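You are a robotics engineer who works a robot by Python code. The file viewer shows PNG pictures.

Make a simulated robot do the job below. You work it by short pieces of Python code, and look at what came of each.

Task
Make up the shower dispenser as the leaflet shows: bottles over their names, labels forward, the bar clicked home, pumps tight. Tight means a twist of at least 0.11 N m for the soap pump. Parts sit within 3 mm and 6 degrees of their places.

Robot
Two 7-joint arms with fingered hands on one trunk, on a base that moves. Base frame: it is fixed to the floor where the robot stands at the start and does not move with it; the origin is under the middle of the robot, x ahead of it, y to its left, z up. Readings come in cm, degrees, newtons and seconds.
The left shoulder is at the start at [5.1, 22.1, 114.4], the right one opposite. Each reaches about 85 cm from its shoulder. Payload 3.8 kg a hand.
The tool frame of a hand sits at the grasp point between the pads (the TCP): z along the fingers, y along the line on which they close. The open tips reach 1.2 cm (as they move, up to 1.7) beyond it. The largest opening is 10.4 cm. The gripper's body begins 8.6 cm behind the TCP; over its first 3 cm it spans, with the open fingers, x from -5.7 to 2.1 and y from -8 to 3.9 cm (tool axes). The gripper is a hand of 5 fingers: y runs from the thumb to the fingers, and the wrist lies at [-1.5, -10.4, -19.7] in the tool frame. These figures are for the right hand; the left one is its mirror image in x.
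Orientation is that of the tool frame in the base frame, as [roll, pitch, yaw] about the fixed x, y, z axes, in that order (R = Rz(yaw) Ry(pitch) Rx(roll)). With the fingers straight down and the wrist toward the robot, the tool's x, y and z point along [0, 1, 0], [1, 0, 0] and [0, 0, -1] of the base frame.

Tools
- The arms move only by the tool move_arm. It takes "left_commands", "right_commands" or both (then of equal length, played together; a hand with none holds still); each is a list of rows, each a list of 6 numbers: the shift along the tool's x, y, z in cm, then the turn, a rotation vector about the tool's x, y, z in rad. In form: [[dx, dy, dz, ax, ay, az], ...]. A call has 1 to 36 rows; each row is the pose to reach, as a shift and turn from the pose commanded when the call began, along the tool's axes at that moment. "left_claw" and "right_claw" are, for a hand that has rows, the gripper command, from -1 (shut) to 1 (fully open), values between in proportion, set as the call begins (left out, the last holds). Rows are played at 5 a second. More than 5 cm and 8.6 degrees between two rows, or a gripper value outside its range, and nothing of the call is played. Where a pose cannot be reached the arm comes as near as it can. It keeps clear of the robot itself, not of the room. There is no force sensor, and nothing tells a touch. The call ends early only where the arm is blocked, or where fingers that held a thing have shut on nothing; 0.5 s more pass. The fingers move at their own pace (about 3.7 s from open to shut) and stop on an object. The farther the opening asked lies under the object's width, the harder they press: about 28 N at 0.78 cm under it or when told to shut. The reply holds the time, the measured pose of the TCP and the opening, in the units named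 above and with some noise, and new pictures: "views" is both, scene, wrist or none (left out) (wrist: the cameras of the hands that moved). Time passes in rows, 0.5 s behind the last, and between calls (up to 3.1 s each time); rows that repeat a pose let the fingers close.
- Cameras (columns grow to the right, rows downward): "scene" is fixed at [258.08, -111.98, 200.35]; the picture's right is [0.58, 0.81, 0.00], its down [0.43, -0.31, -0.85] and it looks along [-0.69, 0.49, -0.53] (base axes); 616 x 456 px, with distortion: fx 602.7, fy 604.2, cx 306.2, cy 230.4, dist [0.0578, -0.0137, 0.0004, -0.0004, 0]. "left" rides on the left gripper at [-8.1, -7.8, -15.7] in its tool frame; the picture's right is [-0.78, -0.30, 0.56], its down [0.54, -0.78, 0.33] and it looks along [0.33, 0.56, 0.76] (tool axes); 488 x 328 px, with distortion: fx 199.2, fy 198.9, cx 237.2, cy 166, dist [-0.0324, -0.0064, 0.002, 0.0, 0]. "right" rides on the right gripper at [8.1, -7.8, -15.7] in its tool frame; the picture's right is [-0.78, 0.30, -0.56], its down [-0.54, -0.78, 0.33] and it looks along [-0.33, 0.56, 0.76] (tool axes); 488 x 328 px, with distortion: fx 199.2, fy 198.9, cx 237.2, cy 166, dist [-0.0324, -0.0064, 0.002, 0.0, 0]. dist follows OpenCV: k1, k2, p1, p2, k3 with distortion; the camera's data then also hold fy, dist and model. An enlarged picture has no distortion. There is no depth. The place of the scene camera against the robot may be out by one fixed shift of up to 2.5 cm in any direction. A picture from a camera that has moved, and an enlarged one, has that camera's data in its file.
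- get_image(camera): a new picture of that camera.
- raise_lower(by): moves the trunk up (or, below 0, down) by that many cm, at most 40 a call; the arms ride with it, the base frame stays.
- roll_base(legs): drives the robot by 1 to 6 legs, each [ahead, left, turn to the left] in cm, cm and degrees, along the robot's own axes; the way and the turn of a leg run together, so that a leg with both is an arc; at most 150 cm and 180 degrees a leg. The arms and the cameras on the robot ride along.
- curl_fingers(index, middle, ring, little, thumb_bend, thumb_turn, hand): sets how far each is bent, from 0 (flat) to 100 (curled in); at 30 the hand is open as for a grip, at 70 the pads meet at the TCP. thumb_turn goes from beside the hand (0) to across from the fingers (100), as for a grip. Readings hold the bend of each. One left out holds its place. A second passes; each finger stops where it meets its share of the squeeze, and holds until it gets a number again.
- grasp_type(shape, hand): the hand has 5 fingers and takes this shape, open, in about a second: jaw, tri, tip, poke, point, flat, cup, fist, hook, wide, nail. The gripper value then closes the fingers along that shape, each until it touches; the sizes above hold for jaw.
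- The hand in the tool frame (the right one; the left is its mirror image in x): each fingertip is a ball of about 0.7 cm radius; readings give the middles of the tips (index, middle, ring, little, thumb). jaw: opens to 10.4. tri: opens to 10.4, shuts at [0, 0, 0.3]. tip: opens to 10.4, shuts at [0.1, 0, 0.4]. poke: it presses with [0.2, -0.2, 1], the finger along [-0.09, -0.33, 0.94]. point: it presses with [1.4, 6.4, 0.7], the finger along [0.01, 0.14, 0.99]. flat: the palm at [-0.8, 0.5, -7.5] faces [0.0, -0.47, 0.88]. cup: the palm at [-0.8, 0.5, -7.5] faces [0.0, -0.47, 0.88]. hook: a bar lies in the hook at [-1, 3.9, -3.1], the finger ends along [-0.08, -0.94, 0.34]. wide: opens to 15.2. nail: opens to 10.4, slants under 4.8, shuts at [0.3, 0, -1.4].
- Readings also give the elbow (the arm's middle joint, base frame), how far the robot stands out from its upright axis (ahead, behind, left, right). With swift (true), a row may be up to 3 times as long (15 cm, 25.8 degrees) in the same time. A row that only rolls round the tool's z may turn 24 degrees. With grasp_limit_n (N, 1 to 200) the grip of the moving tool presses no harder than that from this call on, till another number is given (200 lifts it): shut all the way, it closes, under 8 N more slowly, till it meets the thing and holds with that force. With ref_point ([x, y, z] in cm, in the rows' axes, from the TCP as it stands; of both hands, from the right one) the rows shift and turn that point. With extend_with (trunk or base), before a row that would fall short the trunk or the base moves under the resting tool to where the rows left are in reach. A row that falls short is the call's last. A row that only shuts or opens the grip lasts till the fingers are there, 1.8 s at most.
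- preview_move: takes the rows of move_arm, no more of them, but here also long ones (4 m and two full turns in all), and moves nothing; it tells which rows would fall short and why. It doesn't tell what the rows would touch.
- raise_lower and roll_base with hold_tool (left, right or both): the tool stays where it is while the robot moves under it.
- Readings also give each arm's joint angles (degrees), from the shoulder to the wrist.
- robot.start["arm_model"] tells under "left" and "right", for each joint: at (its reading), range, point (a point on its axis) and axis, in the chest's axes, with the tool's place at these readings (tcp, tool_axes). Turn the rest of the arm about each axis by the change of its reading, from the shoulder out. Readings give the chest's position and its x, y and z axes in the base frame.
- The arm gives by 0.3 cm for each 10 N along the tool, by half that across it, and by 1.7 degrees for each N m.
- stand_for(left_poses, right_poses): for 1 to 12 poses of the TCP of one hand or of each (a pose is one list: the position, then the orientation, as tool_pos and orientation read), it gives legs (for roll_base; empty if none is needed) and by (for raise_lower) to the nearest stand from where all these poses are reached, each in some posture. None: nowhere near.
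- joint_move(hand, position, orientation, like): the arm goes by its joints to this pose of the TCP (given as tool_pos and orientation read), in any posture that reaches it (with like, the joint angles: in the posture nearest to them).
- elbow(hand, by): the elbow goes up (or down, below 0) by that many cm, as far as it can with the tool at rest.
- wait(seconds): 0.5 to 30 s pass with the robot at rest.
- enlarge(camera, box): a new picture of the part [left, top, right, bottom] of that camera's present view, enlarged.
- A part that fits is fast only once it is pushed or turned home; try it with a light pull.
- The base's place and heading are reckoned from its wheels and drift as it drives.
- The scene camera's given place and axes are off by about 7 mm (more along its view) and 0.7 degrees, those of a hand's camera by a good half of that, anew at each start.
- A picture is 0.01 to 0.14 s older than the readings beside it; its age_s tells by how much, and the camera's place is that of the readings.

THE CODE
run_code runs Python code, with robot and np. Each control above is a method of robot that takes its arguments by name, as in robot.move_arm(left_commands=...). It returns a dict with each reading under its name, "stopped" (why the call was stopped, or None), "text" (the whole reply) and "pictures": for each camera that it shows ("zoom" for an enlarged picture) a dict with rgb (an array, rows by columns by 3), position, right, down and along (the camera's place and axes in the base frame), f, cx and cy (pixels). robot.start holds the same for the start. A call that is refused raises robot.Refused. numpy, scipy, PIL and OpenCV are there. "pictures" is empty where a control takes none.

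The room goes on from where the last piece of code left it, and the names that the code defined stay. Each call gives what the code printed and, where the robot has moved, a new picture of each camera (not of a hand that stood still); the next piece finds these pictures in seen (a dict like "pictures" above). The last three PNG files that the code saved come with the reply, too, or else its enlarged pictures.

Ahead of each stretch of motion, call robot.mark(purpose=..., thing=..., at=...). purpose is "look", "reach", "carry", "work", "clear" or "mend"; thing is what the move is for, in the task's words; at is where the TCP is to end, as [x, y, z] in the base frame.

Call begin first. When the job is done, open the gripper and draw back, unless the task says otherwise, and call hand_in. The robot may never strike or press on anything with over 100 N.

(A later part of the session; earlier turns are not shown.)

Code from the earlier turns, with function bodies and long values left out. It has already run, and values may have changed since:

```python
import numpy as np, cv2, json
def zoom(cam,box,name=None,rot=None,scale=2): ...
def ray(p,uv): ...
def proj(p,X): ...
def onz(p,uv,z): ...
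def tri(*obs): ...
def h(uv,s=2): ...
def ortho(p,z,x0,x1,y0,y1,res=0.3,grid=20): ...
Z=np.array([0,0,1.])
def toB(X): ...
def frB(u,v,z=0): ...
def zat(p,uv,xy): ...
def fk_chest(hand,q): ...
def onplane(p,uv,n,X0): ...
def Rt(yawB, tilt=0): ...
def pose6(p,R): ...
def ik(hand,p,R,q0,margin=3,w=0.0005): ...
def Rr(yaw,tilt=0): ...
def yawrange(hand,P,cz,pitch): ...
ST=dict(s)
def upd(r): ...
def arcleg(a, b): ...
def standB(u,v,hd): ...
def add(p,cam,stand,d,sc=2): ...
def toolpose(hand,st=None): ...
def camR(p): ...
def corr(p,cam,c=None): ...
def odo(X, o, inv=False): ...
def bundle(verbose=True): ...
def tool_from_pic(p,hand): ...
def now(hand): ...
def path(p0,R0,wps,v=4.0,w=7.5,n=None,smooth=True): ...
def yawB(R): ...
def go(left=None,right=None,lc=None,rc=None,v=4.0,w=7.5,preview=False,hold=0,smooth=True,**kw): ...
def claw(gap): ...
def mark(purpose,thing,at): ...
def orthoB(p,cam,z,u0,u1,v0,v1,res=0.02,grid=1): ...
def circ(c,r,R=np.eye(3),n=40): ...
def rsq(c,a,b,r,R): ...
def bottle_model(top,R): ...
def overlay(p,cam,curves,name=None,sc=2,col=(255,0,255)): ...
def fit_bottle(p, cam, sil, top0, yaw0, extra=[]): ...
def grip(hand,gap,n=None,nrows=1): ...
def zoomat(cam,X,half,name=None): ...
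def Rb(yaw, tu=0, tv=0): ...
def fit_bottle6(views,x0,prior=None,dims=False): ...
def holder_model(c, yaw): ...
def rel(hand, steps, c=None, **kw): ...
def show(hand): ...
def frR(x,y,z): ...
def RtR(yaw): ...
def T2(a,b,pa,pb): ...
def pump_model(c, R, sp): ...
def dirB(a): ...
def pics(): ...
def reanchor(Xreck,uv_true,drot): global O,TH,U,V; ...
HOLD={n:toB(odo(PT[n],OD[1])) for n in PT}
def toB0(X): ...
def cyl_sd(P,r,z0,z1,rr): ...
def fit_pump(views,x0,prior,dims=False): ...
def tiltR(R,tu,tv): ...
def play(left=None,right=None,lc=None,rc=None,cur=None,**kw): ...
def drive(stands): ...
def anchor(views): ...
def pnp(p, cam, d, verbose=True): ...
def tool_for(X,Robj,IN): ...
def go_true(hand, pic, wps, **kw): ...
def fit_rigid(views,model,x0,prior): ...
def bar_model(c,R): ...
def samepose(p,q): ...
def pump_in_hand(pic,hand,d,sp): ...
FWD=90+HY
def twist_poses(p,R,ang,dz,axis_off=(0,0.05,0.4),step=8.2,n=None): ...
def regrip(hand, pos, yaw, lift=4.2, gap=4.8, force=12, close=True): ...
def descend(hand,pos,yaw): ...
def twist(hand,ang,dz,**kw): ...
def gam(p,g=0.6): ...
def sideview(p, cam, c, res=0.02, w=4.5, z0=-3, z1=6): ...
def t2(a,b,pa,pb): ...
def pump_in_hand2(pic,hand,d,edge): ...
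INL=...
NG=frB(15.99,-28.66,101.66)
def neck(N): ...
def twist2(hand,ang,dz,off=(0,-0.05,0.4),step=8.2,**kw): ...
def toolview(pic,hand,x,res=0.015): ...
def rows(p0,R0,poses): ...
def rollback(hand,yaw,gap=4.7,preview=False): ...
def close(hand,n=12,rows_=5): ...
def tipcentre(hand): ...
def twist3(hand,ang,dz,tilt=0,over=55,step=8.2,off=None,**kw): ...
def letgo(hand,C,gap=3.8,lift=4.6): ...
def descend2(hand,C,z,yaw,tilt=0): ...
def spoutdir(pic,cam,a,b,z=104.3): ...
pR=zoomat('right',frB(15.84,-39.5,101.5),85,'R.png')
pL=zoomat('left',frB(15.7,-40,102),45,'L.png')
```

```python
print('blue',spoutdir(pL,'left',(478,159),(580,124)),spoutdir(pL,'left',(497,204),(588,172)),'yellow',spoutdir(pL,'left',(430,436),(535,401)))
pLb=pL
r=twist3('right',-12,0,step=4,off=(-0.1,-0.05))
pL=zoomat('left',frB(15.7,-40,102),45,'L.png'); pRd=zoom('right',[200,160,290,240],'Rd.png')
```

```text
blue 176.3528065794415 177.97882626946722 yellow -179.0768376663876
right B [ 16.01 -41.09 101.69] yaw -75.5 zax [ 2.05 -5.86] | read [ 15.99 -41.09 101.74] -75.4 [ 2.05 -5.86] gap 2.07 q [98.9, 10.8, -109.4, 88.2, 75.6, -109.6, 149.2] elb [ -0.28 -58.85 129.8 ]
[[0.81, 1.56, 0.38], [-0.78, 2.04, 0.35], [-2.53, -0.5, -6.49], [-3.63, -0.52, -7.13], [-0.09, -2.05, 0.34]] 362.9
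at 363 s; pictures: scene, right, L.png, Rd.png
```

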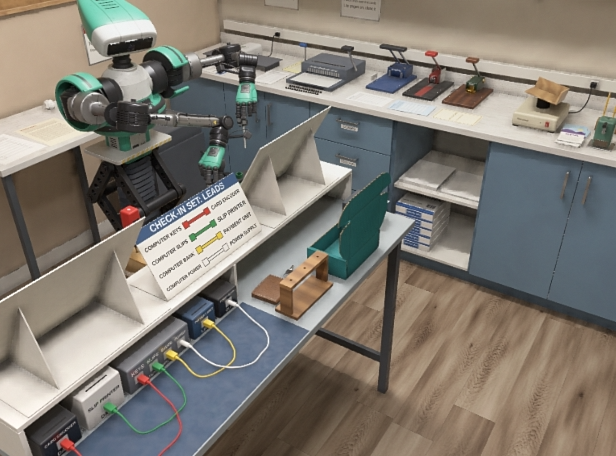

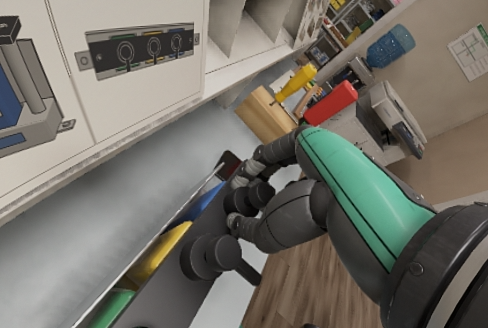

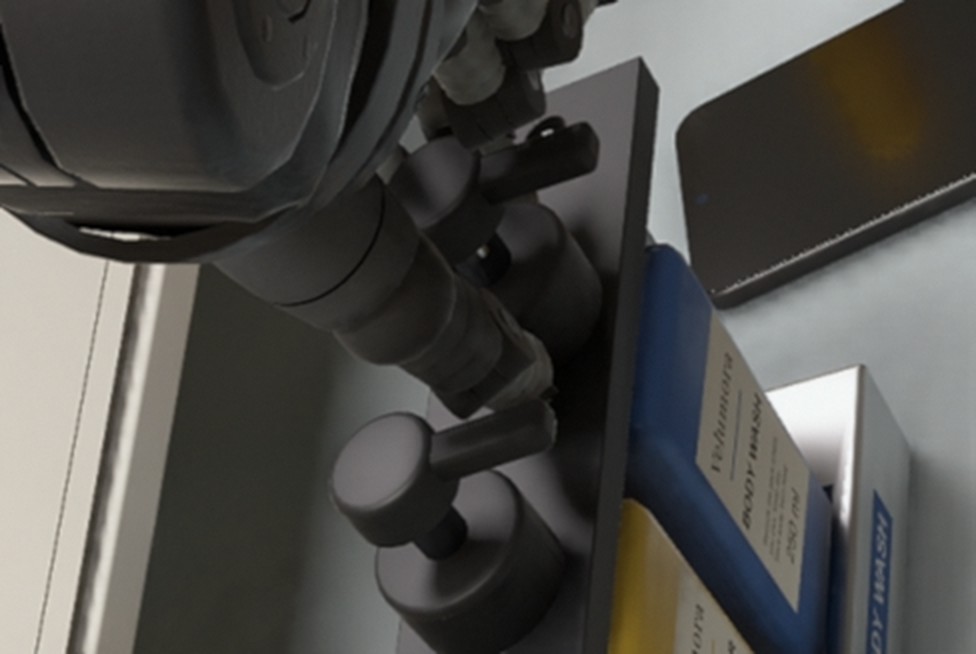

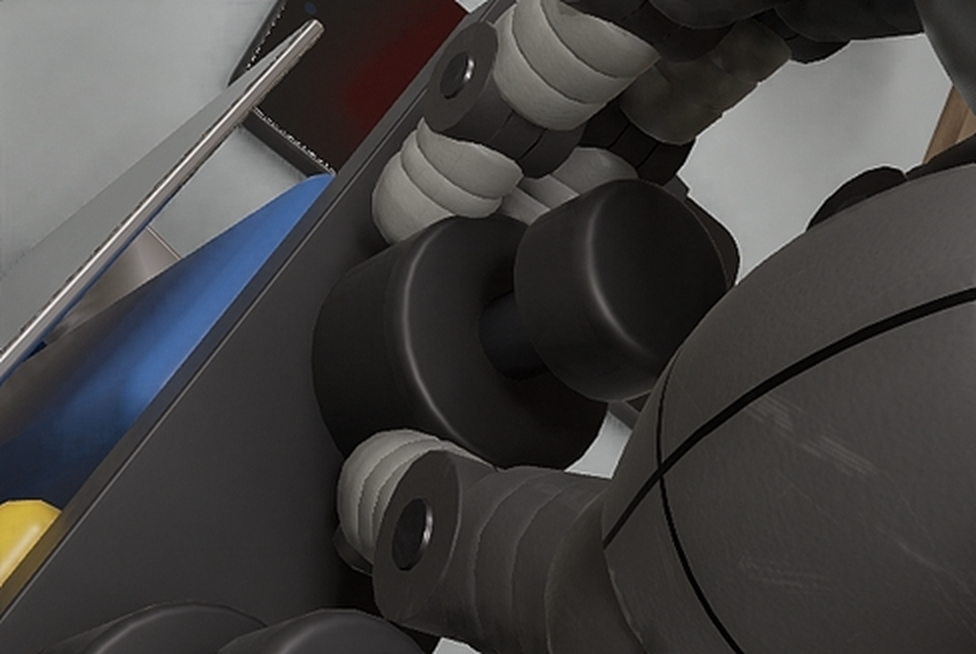

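```python
mark('clear','soap pump',frB(9,-58,114))
r=letgo('right',(15.85,-41.4),lift=4.9)
pLi=zoom('left',[190,160,310,241],'Li.png')
pL=zoomat('left',frB(15.7,-38,99),70,'L.png'); pR=zoomat('right',frB(15.84,-38.5,101.5),95,'R.png')
```

```text
right joints allow a turn about the tool's z of [40.0, -300.0]
right B [ 15.64 -41.34 106.67] yaw -76.5 zax [-0.16 -0.2 ] | read [ 15.68 -41.41 106.75] -76.3 [-0.12 -0.34] gap 3.68 q [112.1, 13.0, -113.8, 91.2, 90.1, -103.1, 146.9] elb [ -1.71 -60.16 135.74]
at 365 s; pictures: scene, right, Li.png, L.png, R.png
```

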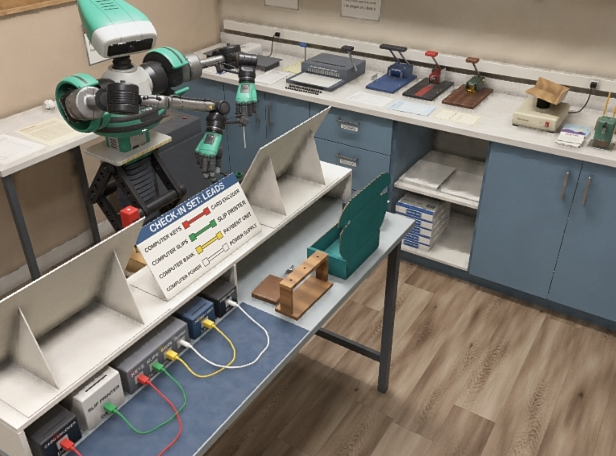

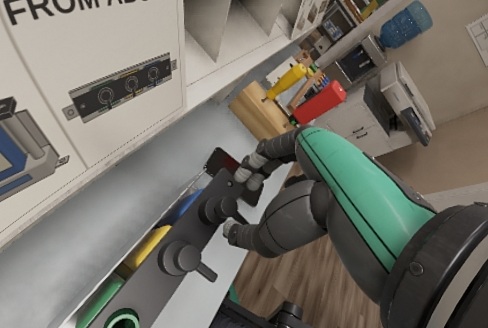

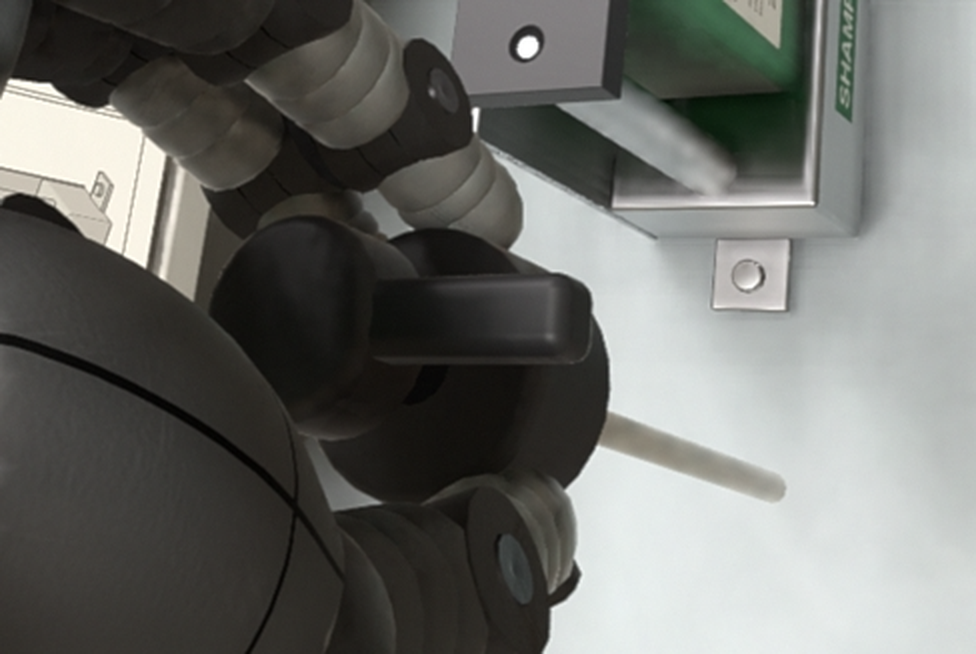

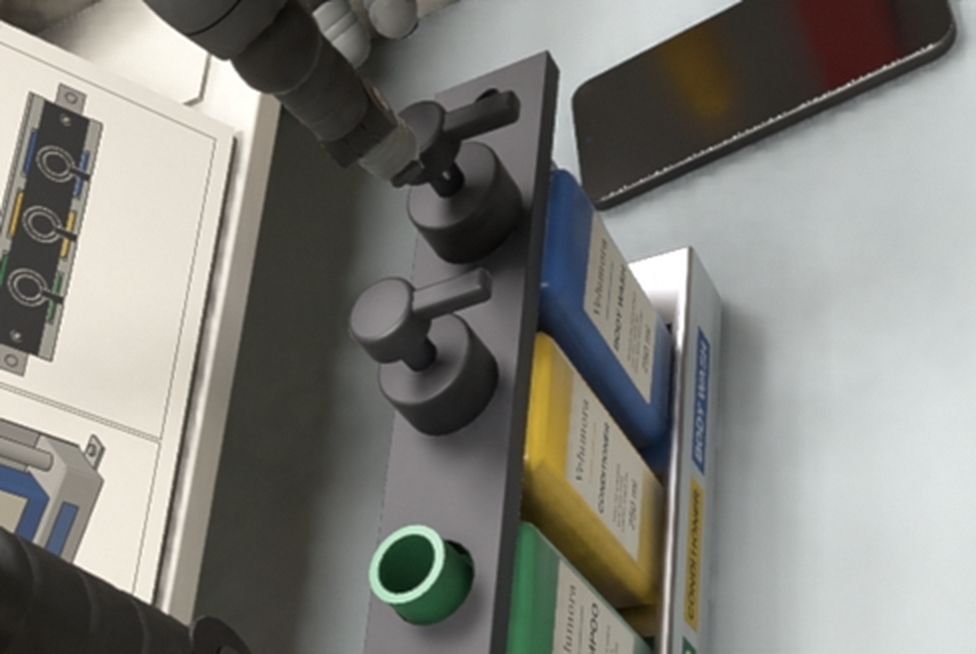

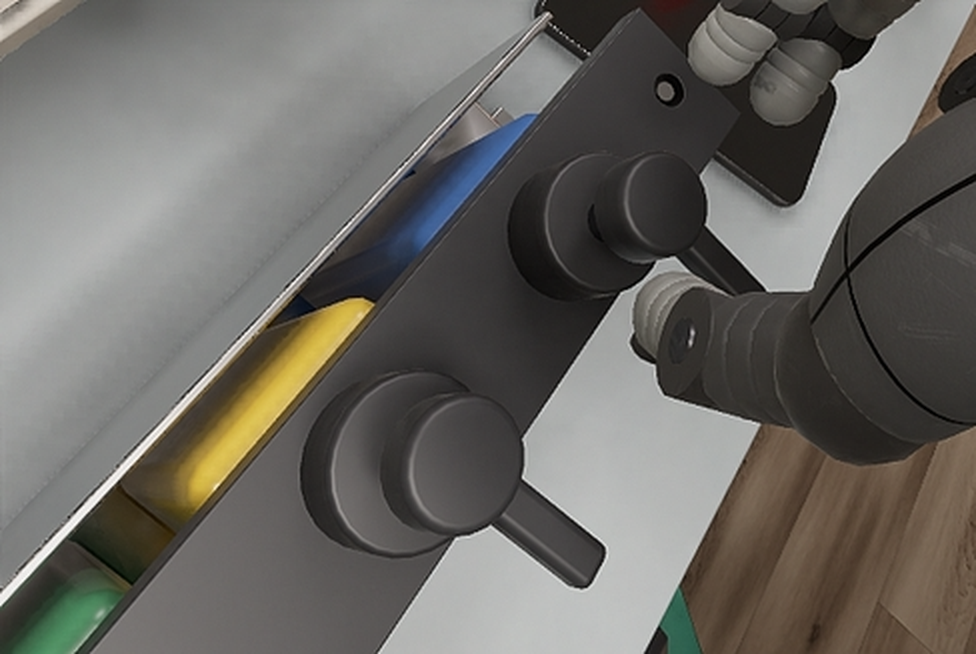

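```python
print('blue',spoutdir(pR,'right',(706,226),(765,289)),'yellow',spoutdir(pR,'right',(523,479),(602,546)))
tl=tool_for(NG+(9.65+1.3)*Z,Rt(FWD),INL); print(toB(tl[0]),yawB(tl[1]))
mark('carry','soap pump',frB(16,-28.66,102.2))
wl=[(frB(12,-20,115.3),Rt(-61)),(tl[0]+0.8*Z,tl[1]),tl]; wr=[(frB(14,-47,111),Rt(-55)),(frB(8,-57,114),Rt(55))]
pv=go(left=wl,right=wr,preview=True)
if 'every row' in pv['text']: go(left=wl,right=wr)
pL=zoomat('left',frB(15.9,-33,100),105,'L.png'); pR=zoomat('right',frB(15.84,-35,101),95,'R.png')
```

```text
blue 177.08014416462345 yellow -179.79921666499246
[ 15.97 -28.64 114.02] -62.08642629798797
19 every row is in reach
left fingertips at the last pose, as now bent (base frame): [[72.1, -10.6, 113.6], [73.4, -9.3, 113.7], [73.2, -6.7, 120.6], [73.9, -5.7, 121.1], [70.1, -7.2, 113.8]]
right fingertips at the last pose, as now bent (base frame): [[71.9, -35.5, 113.5], [73.5, -36.1, 113.5], [74.1, -39.7, 119.6], [75.2, -40.2, 120.2], [71.1, -40.8, 113.7]]
left joints allow a turn about the tool's z of [150.0, -190.0]
right joints allow a turn about the tool's z of [180.0, -160.0]
left B [ 16.05 -28.56 114.01] yaw -61.8 zax [-0.75 -0.55] | read [ 16.01 -28.83 114.02] -61.7 [-0.79 -0.43] gap 1.98 q [87.2, 46.4, -73.2, 105.5, 92.4, -66.7, -1.8] elb [ -5.89   7.3  126.04]
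right B [  7.97 -57.21 113.92] yaw 55.2 zax [ 0.26 -0.21] | read [  8.05 -57.29 113.94] 55.2 [ 0.33 -0.23] gap 3.68 q [124.2, 83.3, -111.4, 122.8, 110.0, -61.5, -19.3] elb [-24.28 -84.63 129.68]
at 369 s; pictures: scene, right, left, L.png, R.png
```

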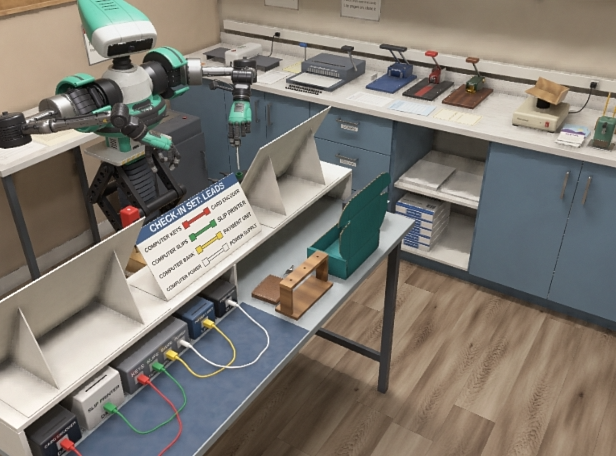

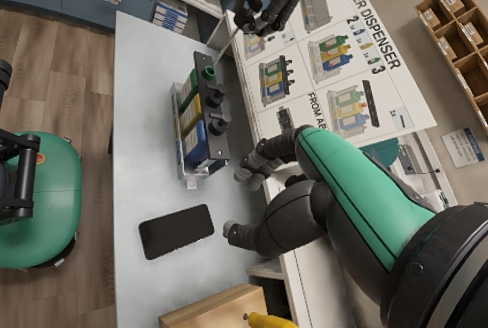

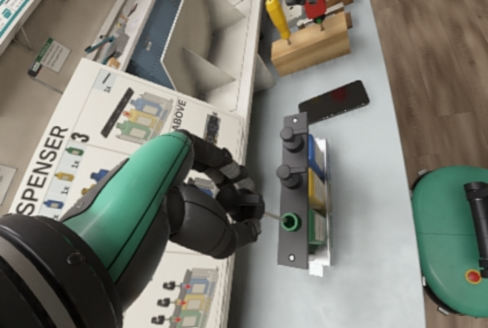

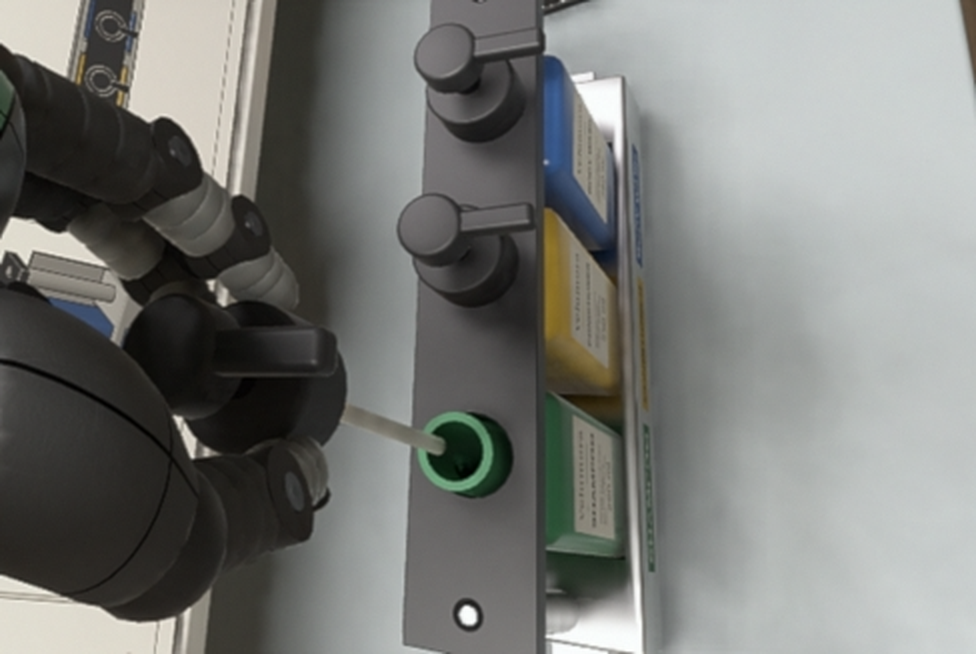

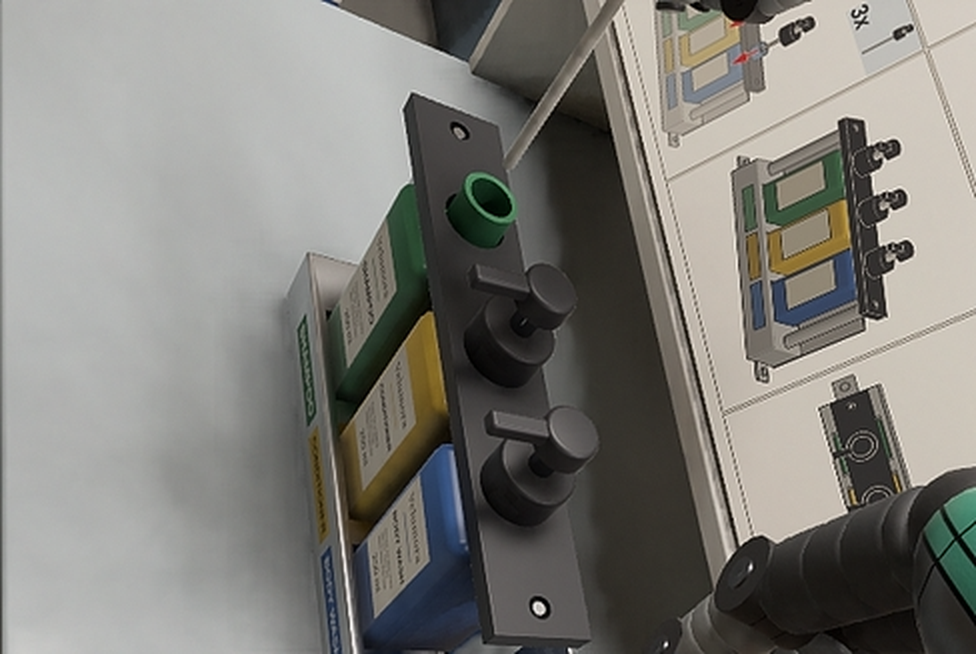

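```python
qL=pnp(pL,'left',dict(pinL=(467,615),gN=(455,452),yH=(429,224)))
qR=pnp(pR,'right',dict(pinL=(459,132),pinR=(539,608),gN=(490,198),yH=(552,287)))
print('tube end',t2((510,164),(438,446),qR,qL),'neck',t2((490,198),(455,452),qR,qL),'yellow',t2((552,287),(429,224),qR,qL),'blue',t2((574,432),(444,50),qR,qL))
p,R=tool_from_pic(qL,'left'); c=p+R@INL[0]; z=R@INL[1][:,2]; print('collar',toB(c),'end',toB(c+9.65*z))
```

```text
pnp left shift [-0.04 -0.07  0.1 ] [-0.12  0.08  0.28] rms 0.013041688441090408 tcp [ 16.01 -28.63 114.11] -61.55248689448941
pnp right shift [-0.33 -0.17 -0.09] [ 0.18  0.3  -0.03] rms 0.01946712356398719 tcp [  7.64 -57.38 113.83] 55.15926258749686
tube end (array([ 15.91, -28.62, 103.48]), [0.04, 0.04]) neck (array([ 16.01, -28.65, 101.61]), [0.0, 0.0]) yellow (array([ 15.91, -35.29, 104.57]), [0.0, 0.0]) blue (array([ 15.56, -41.48, 104.56]), [0.01, 0.01])
collar [ 16.03 -28.65 112.7 ] end [ 16.04 -28.64 103.05]
at 369 s; pictures: none, as the robot has not moved
```

```python
mark('carry','soap pump',frB(16,-28.66,102.2))
rel('left',[(0.04,-0.02,-0.5),(0.04,-0.02,-2),(0.04,-0.02,-4.3),(0.04,-0.02,-6.8),(0.04,-0.02,-9),(0.04,-0.02,-10.45)])
pL=zoomat('left',frB(16,-30,101.5),95,'L.png'); pR=zoomat('right',frB(16,-30,102),42,'R.png')
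```

```text
left B [ 15.91 -28.75 103.59] yaw -61.8 zax [-0.81 -0.63] | read [ 15.99 -28.91 103.64] -61.8 [-0.75 -0.51] gap 1.98 q [78.5, 47.6, -79.9, 106.5, 84.1, -55.5, -3.3] elb [ -6.7    7.79 122.02]
at 371 s; pictures: scene, left, L.png, R.png
```

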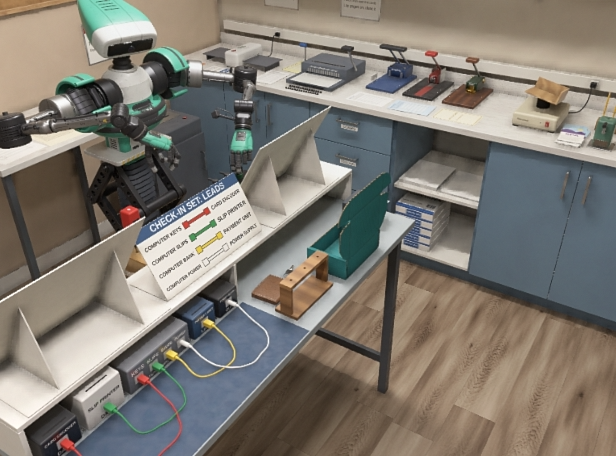

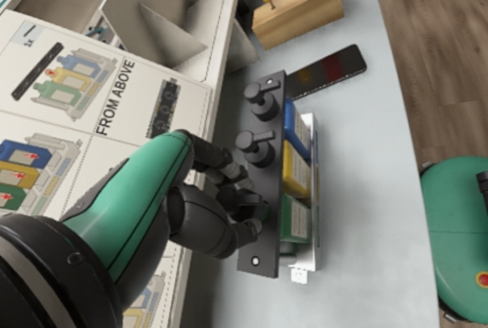

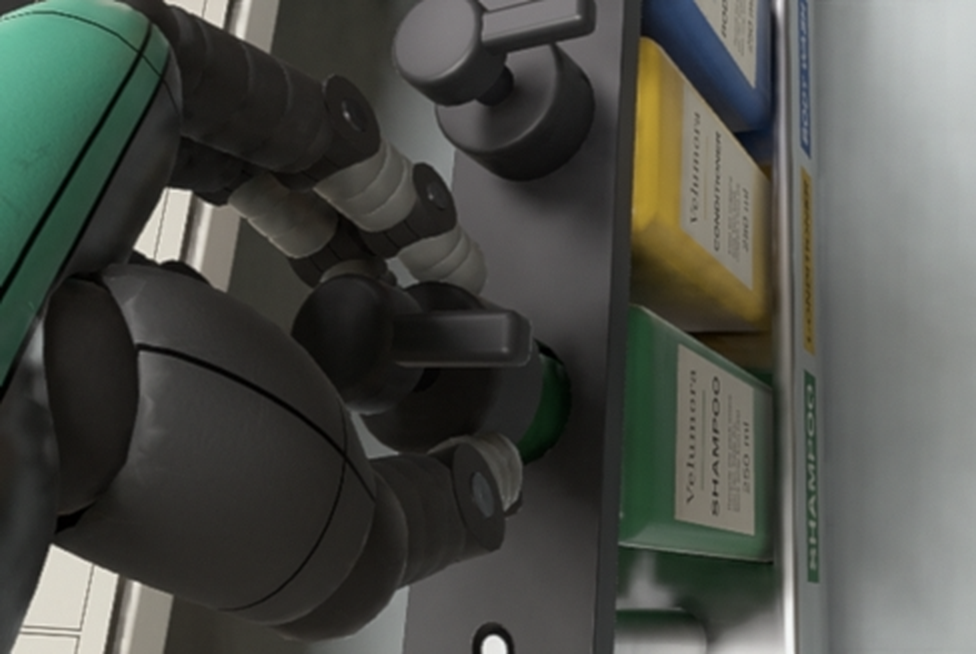

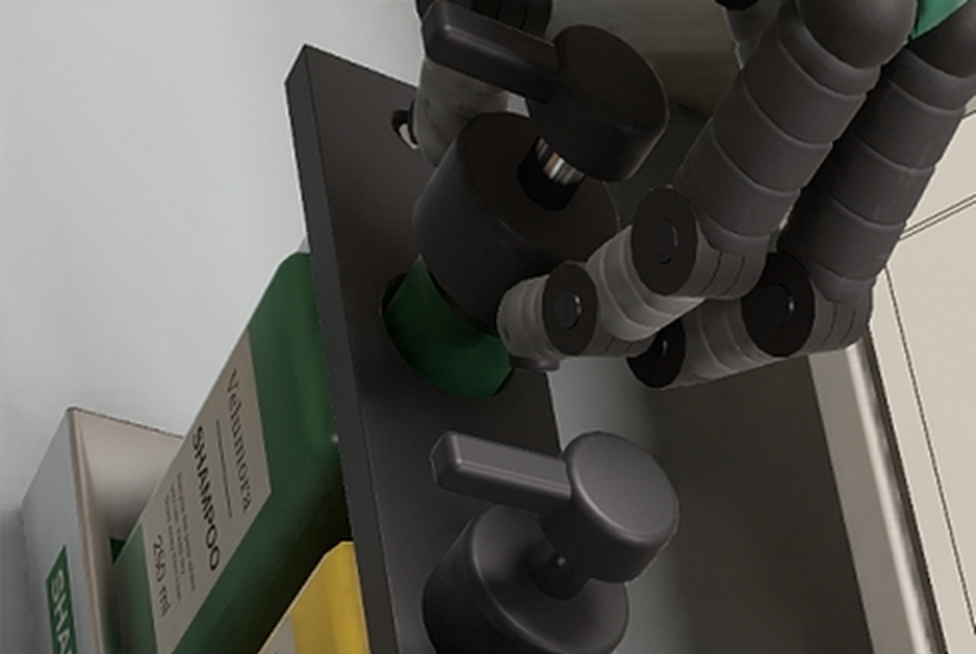

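```python
HOLD['yH']=np.array([15.91,-35.29,104.57])
qL2=pnp(pL,'left',dict(pinL=(494,646),yH=(437,40)))
qR2=pnp(samepose(pR,qR),'right',dict(yH=(623,487)))
print('green head',t2((611,82),(345,340),qR2,qL2))
x,f=fit_pump([(qR2,'right',dict(c=[(414,228),(440,165),(425,262),(460,305),(490,113),(618,220)],h=[(669,105),(590,25),(615,181),(640,50)])),(qL2,'left',dict(c=[(543,380),(530,422),(440,282),(410,452)],h=[(292,340),(352,275),(375,413)]))],[16,-28.66,102.2,0,0],[1,1,1,3,3]); print(x,np.sqrt(np.mean(f**2)))
c=frB(*x[:3])
a=overlay(qL2,'left',neck(NG)+[circ(c,1.65,Rt(0)),circ(c+1.66*Z,1.65,Rt(0))],'oL.png')
b=overlay(qR2,'right',neck(NG)+[circ(c,1.65,Rt(0)),circ(c+1.66*Z,1.65,Rt(0))],'oR.png')
```

```text
pnp left shift [-0.07  0.    0.19] [-0.    0.01  0.01] rms 0.0034407557887497133 tcp [ 15.84 -28.74 103.79] -61.766426491054354
pnp right shift [ 0.01 -0.    0.  ] [ 0. -0. -0.] rms 6.919354878937421e-05 tcp [  7.64 -57.38 113.83] 55.15656241305266
green head (array([ 15.9 , -28.73, 106.45]), [0.03, 0.03])
[ 15.84 -28.81 102.37  -0.57  -1.03] 0.03546985563841127
at 371 s; pictures: oL.png, oR.png
```

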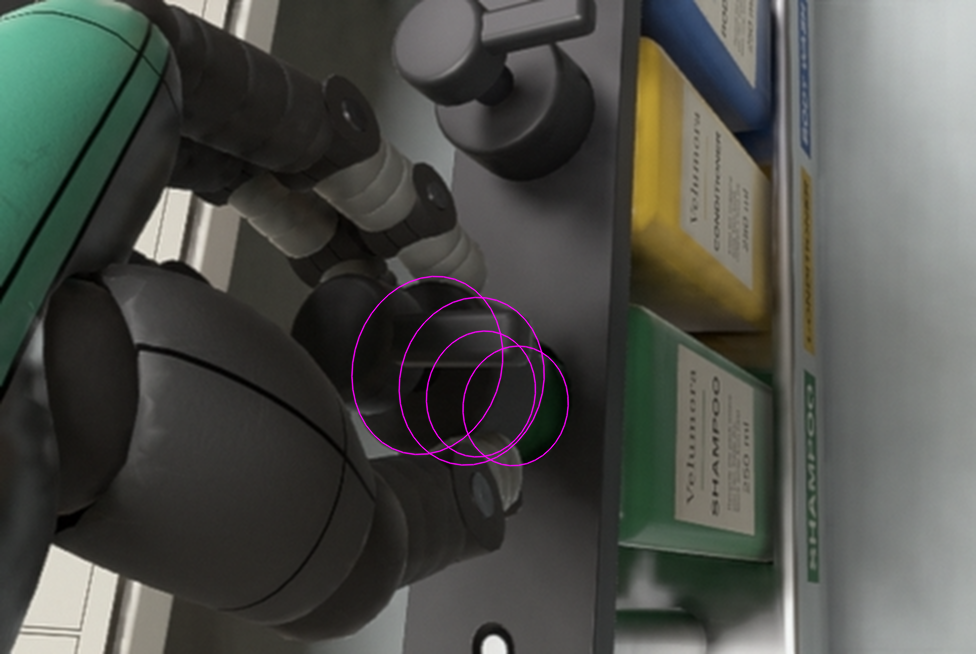

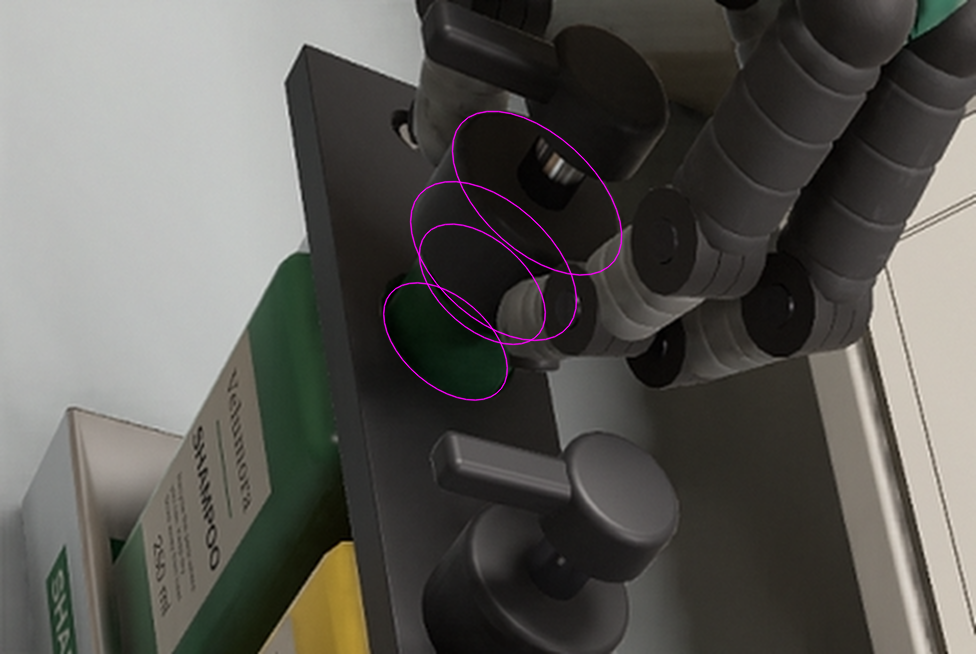

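```python
mark('carry','soap pump',frB(16,-28.66,102.1))
rel('left',[(0.14,0.13,z,0,0.5,0.6) for z in (-0.45,-1.0,-1.45,-1.8)]); print(ST['left_fingertips'])
pL=zoomat('left',frB(16,-30,101.5),95,'L.png'); pR=zoomat('right',frB(16,-30,102),42,'R.png')
p,R=now('left')
for ang in (-125,-135,-145):
    ps=twist_poses(p,R,ang,-0.1,axis_off=(0,0,0.4)); print(ang,robot.preview_move(left_commands=rows(p,R,ps))['text'][:160])
```

```text
left B [ 16.29 -28.61 102.13] yaw -61.8 zax [-0.07 -0.24] | read [ 16.31 -28.83 102.11] -61.7 [ 0.05 -0.09] gap 1.99 q [77.0, 47.5, -80.6, 106.2, 82.0, -54.0, -3.6] elb [ -6.84   7.4  121.82]
[[-0.92, 1.56, 0.53], [0.89, 1.67, 0.39], [2.5, -0.41, -6.52], [3.68, -0.57, -6.93], [-0.03, -2.17, 0.29]]
-125 every row is in reach
left fingertips at the last pose, as now bent (base frame): [[70.1, -8.0, 101.3], [70.4, -9.8, 101.4], [72.6, -11.1, 108.2], [73.0, -12.2,
-135 every row is in reach
left fingertips at the last pose, as now bent (base frame): [[70.2, -7.7, 101.3], [70.2, -9.5, 101.4], [72.2, -11.2, 108.2], [72.4, -12.4,
-145 every row is in reach
left fingertips at the last pose, as now bent (base frame): [[70.4, -7.5, 101.3], [70.1, -9.2, 101.4], [71.8, -11.2, 108.2], [71.7, -12.4,
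at 372 s; pictures: scene, left, L.png, R.png
```

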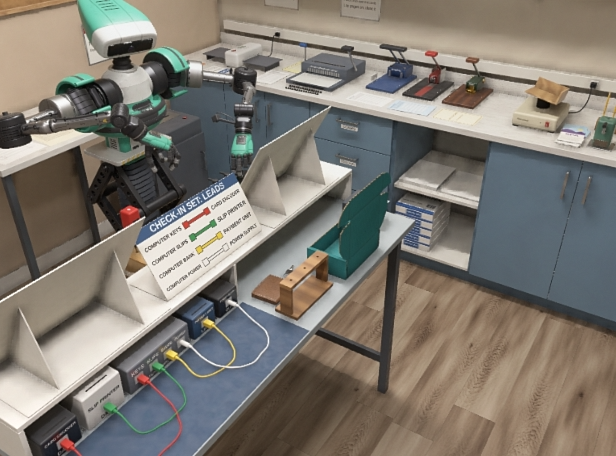

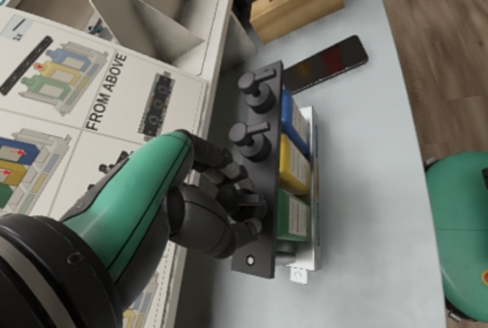

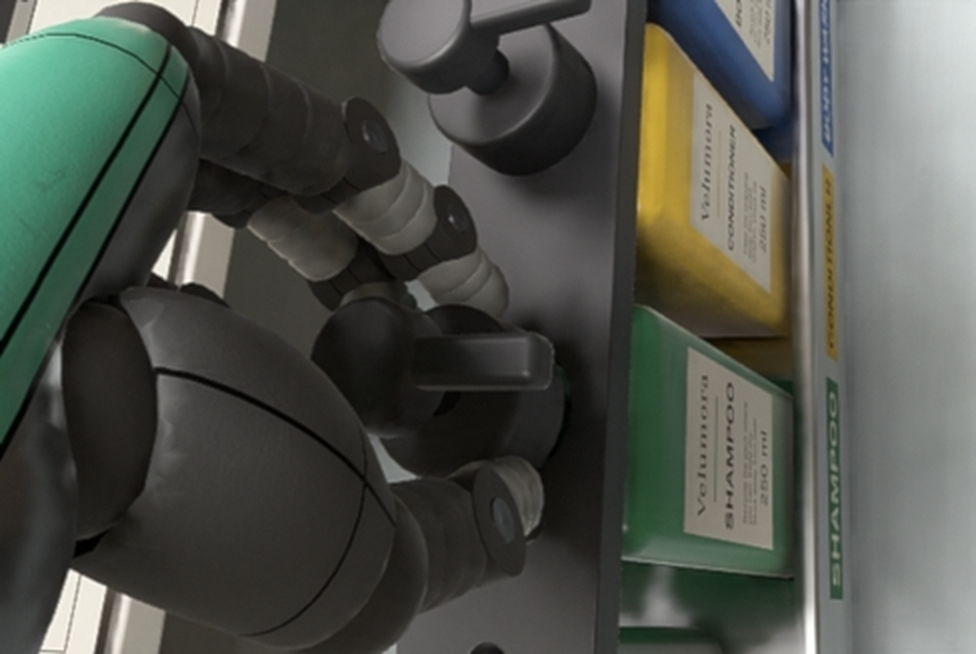

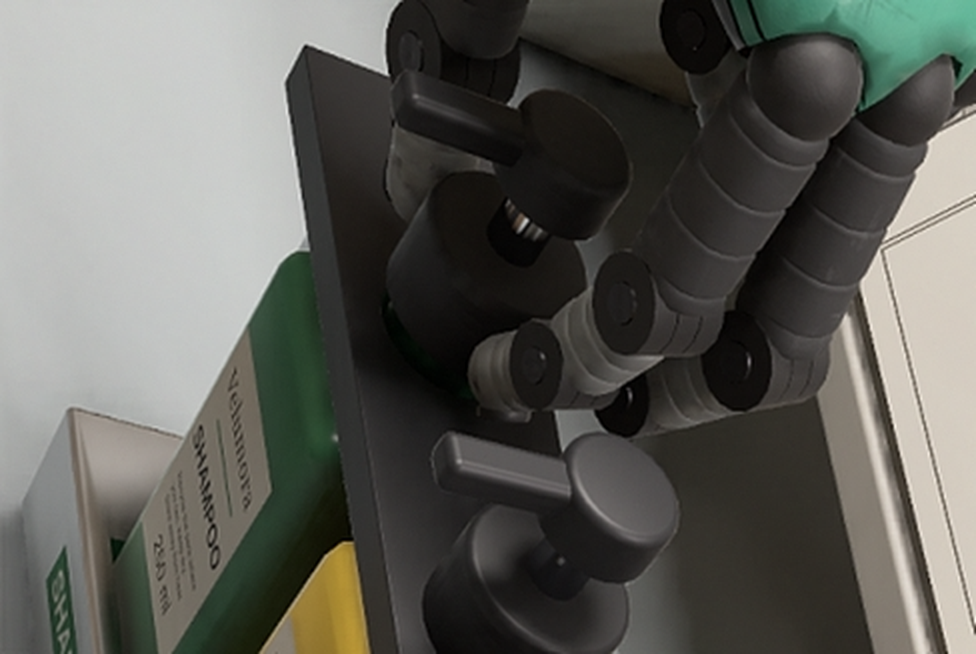

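```python
r=twist3('left',-133,-0.12,off=(0.05,-0.12))
pL=zoomat('left',frB(16,-30,101.5),95,'L.png'); pR=zoomat('right',frB(16,-30,102),42,'R.png')
```

```text
left B [ 16.2  -28.37 101.97] yaw 164.9 zax [-0.23  0.38] | read [ 16.07 -28.58 101.99] 164.9 [-0.11  0.34] gap 2.01 q [89.1, 6.3, -95.5, 50.4, 111.0, -115.7, -146.2] elb [  1.11 -11.65 124.89]
[[-0.92, 1.56, 0.53], [0.89, 1.67, 0.39], [2.5, -0.41, -6.52], [3.68, -0.57, -6.93], [-0.03, -2.17, 0.29]] 376.5
at 376 s; pictures: scene, left, L.png, R.png
```

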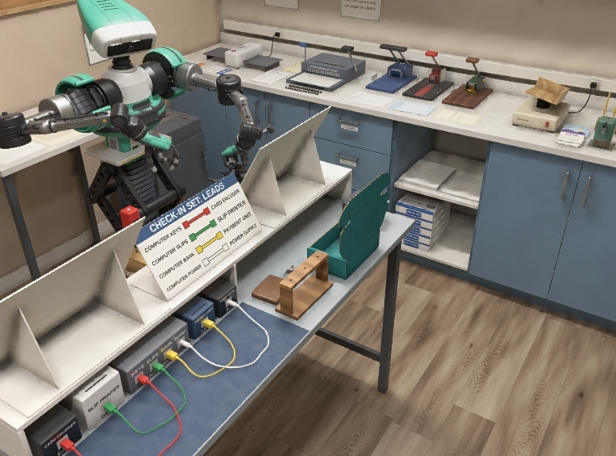

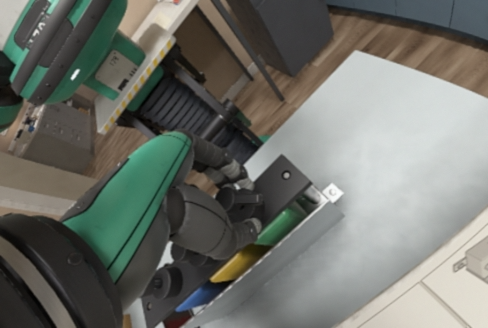

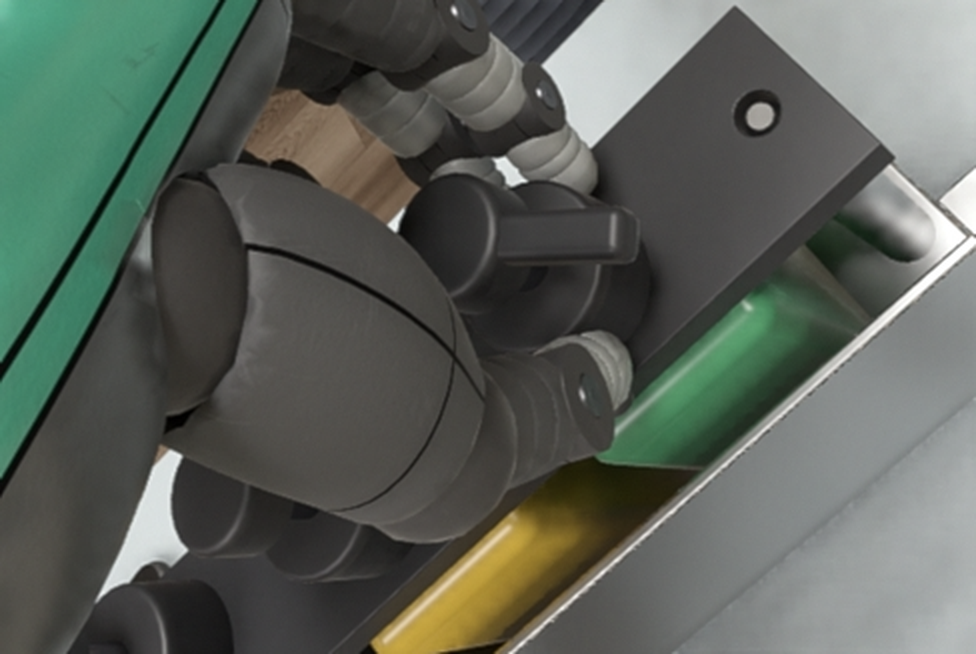

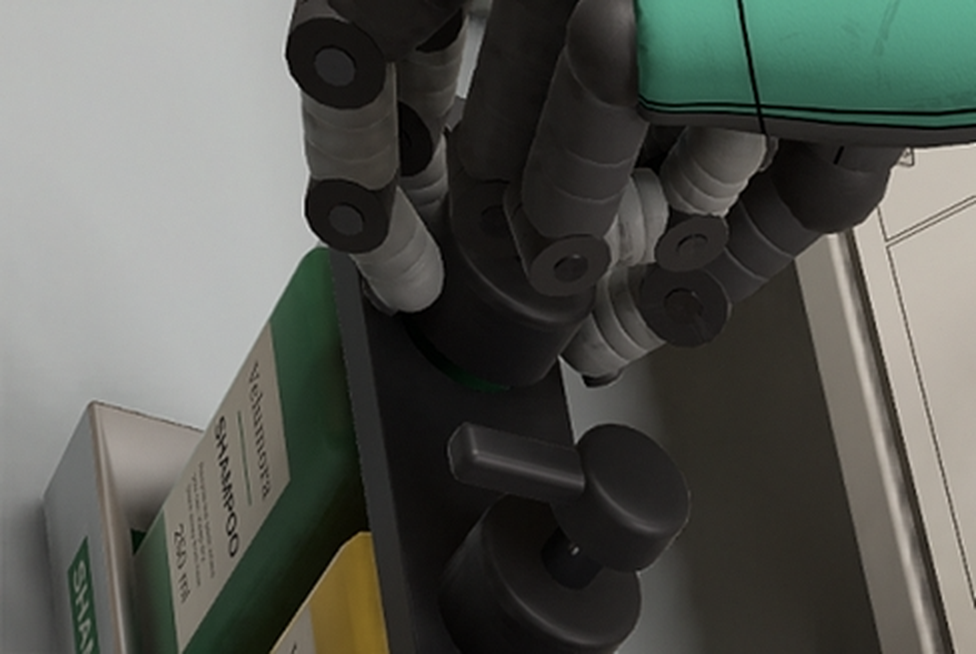

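```python
CG=(16.18,-28.55)
mark('work','soap pump',frB(*CG,102.0))
r=letgo('left',CG,gap=4.6,lift=4.7)
if not r['stopped']: r=rollback('left',-24,gap=4.6)
pL=zoomat('left',frB(16,-30,101.5),95,'L.png'); pR=zoomat('right',frB(16,-30,102),42,'R.png')
```

```text
left joints allow a turn about the tool's z of [30.0, -320.0]
left B [ 16.34 -28.38 106.28] yaw 164.9 zax [0.13 0.13] | read [ 16.29 -28.49 106.34] 165.0 [-0.03 -0.1 ] gap 4.62 q [97.6, 6.6, -103.0, 52.2, 121.6, -115.3, -146.3] elb [  1.   -11.38 129.03]
left B [ 16.17 -28.6  106.5 ] yaw -23.8 zax [ 0.41 -0.21] | read [ 16.08 -28.74 106.53] -23.8 [ 0.41 -0.07] gap 4.62 q [123.9, 38.2, -125.9, 117.4, 68.8, -44.8, 67.3] elb [ -6.51   4.49 138.72]
at 381 s; pictures: scene, left, L.png, R.png
```

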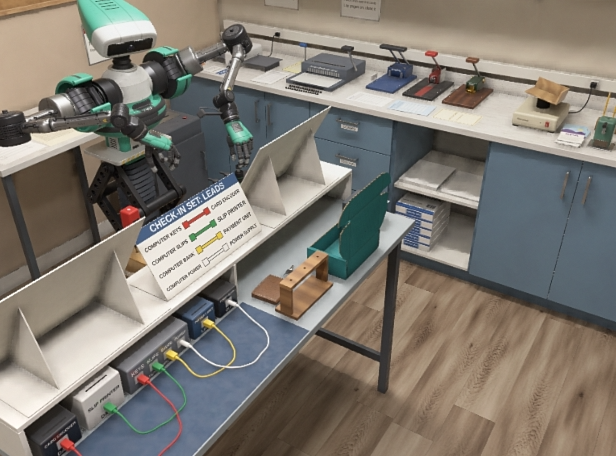

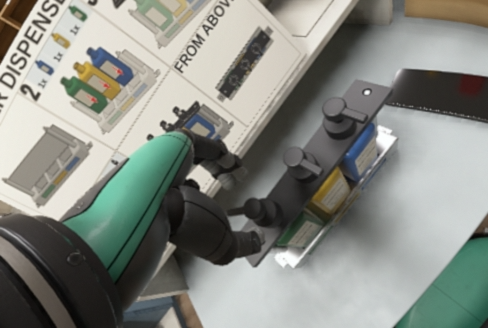

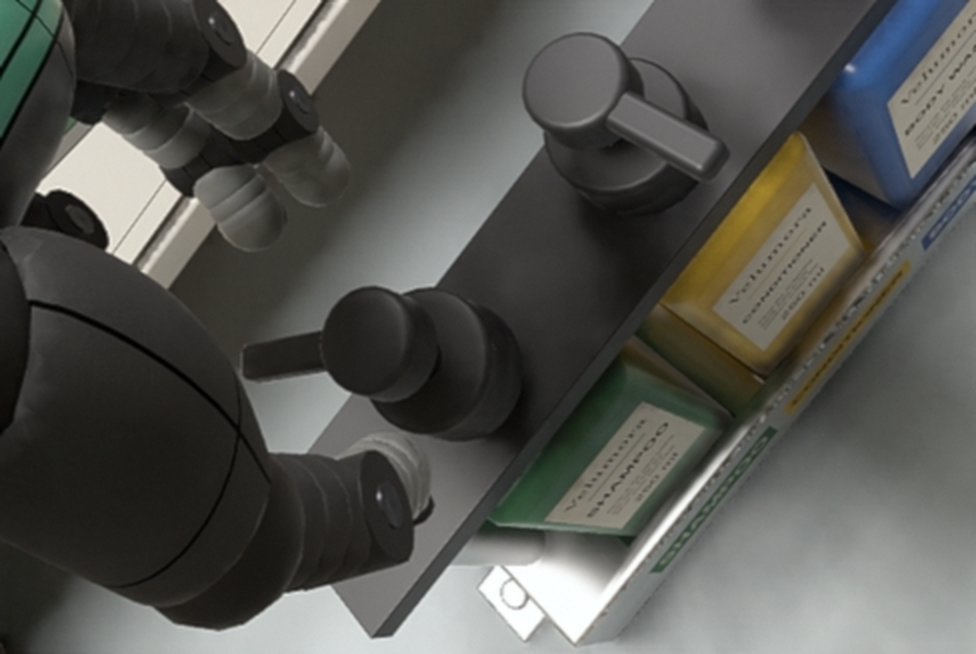

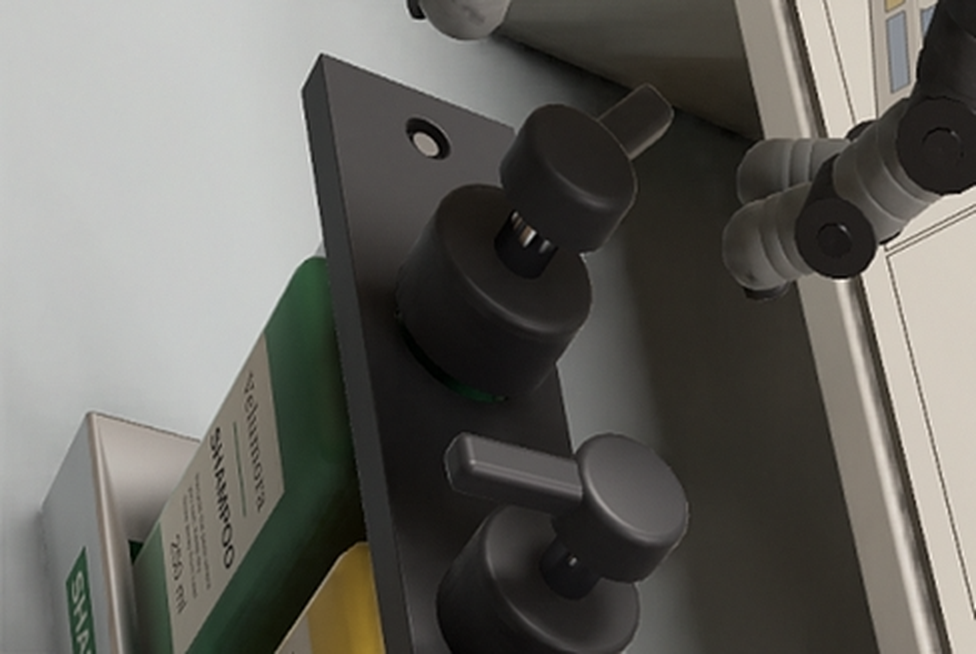

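```python
qR2=pnp(samepose(pR,qR),'right',dict(yH=(634,489),pinL=(425,142))); qL2=pnp(pL,'left',dict(yH=(574,80),rivL=(515,592)))
print('green head',t2((577,152),(365,340),qR2,qL2),'spout',spoutdir(qL2,'left',(322,333),(248,345),104.8),spoutdir(qR2,'right',(599,118),(643,85),104.8))
p=frB(16.1,-28.5,102.1); R=Rt(164.9)
for nm,px,x in (('ringPIP',(494,228),3.5),('littlePIP',(569,273),4.9),('midPIP',(333,72),1.95),('mid tip',(405,283),0.89)):
    X=onplane(corr(qR2,'right'),h(px),R[:,0],p+x*R[:,0]); print(nm,R.T@(X-p))
p,R=tool_from_pic(pL,'left')
for x in (1.8,2.2): print('ring PIP open',R.T@(onplane(corr(pL,'left'),h((78,224)),R[:,0],p+x*R[:,0])-p))
```

```text
pnp right shift [ 0.01  0.07 -0.06] [-0.06 -0.04 -0.07] rms 0.00559409336678553 tcp [  7.64 -57.31 113.77] 55.09019420222677
pnp left shift [-0.18 -0.03  0.08] [ 0.29 -0.03 -0.1 ] rms 0.007815160283290474 tcp [ 15.98 -28.63 106.58] -23.925462371575453
green head (array([ 15.94, -28.64, 104.98]), [0.04, 0.04]) spout 45.596201159684284 46.5571613923688
ringPIP [ 3.5   1.65 -3.22]
littlePIP [ 4.9   0.72 -4.24]
midPIP [ 1.95  4.57 -3.12]
mid tip [0.89 1.68 0.72]
ring PIP open [ 1.8   2.21 -4.04]
ring PIP open [ 2.2   2.61 -3.56]
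at 381 s; pictures: none, as the robot has not moved
```

```python
mark('work','soap pump',frB(*CG,102.2))
descend2('left',(16.14,-28.6),102.2,-31,0)
close('left'); print(tipcentre('left'))
pL0=zoom('left',[190,160,310,241],'L0.png')
if 1.7<ST['left_finger_gap']<2.8: r=twist3('left',-165,-0.2)
pL=zoom('left',[190,160,310,241],'L.png'); pR=zoomat('right',frB(16,-30,102),42,'R.png')
```

```text
left joints allow a turn about the tool's z of [20.0, -140.0]
left B [ 16.04 -28.55 102.4 ] yaw -31.1 zax [-0.13  0.41] | read [ 16.11 -28.71 102.2 ] -31.0 [-0.27  0.51] gap 4.62 q [115.9, 39.7, -124.6, 115.4, 64.7, -41.0, 59.7] elb [ -5.65   4.78 135.1 ]
left B [ 16.25 -28.6  102.16] yaw -31.0 zax [-0.12  0.29] | read [ 15.97 -28.56 102.16] -30.9 [-0.02  0.36] gap 2.48 q [115.8, 39.7, -124.6, 115.4, 64.6, -41.0, 59.8] elb [ -5.49   4.54 135.13]
[[-0.92, 1.7, 0.38], [0.75, 1.86, 0.36], [2.51, -0.64, -6.42], [3.64, -0.68, -6.99], [0.0, -1.95, 0.22]]
[ 0.09 -0.  ]
left B [ 16.23 -28.37 101.98] yaw 164.1 zax [-0.48 -0.1 ] | read [ 16.07 -28.49 101.95] 164.1 [-0.37 -0.21] gap 2.27 q [93.9, 5.6, -105.0, 50.6, 119.7, -112.2, -149.0] elb [  0.95 -11.64 127.25]
[[-0.92, 1.7, 0.38], [0.88, 1.77, 0.36], [2.5, -0.4, -6.67], [3.63, -0.65, -7.15], [0.0, -2.01, 0.27]] 389.2
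at 389 s; pictures: scene, left, L0.png, L.png, R.png
```

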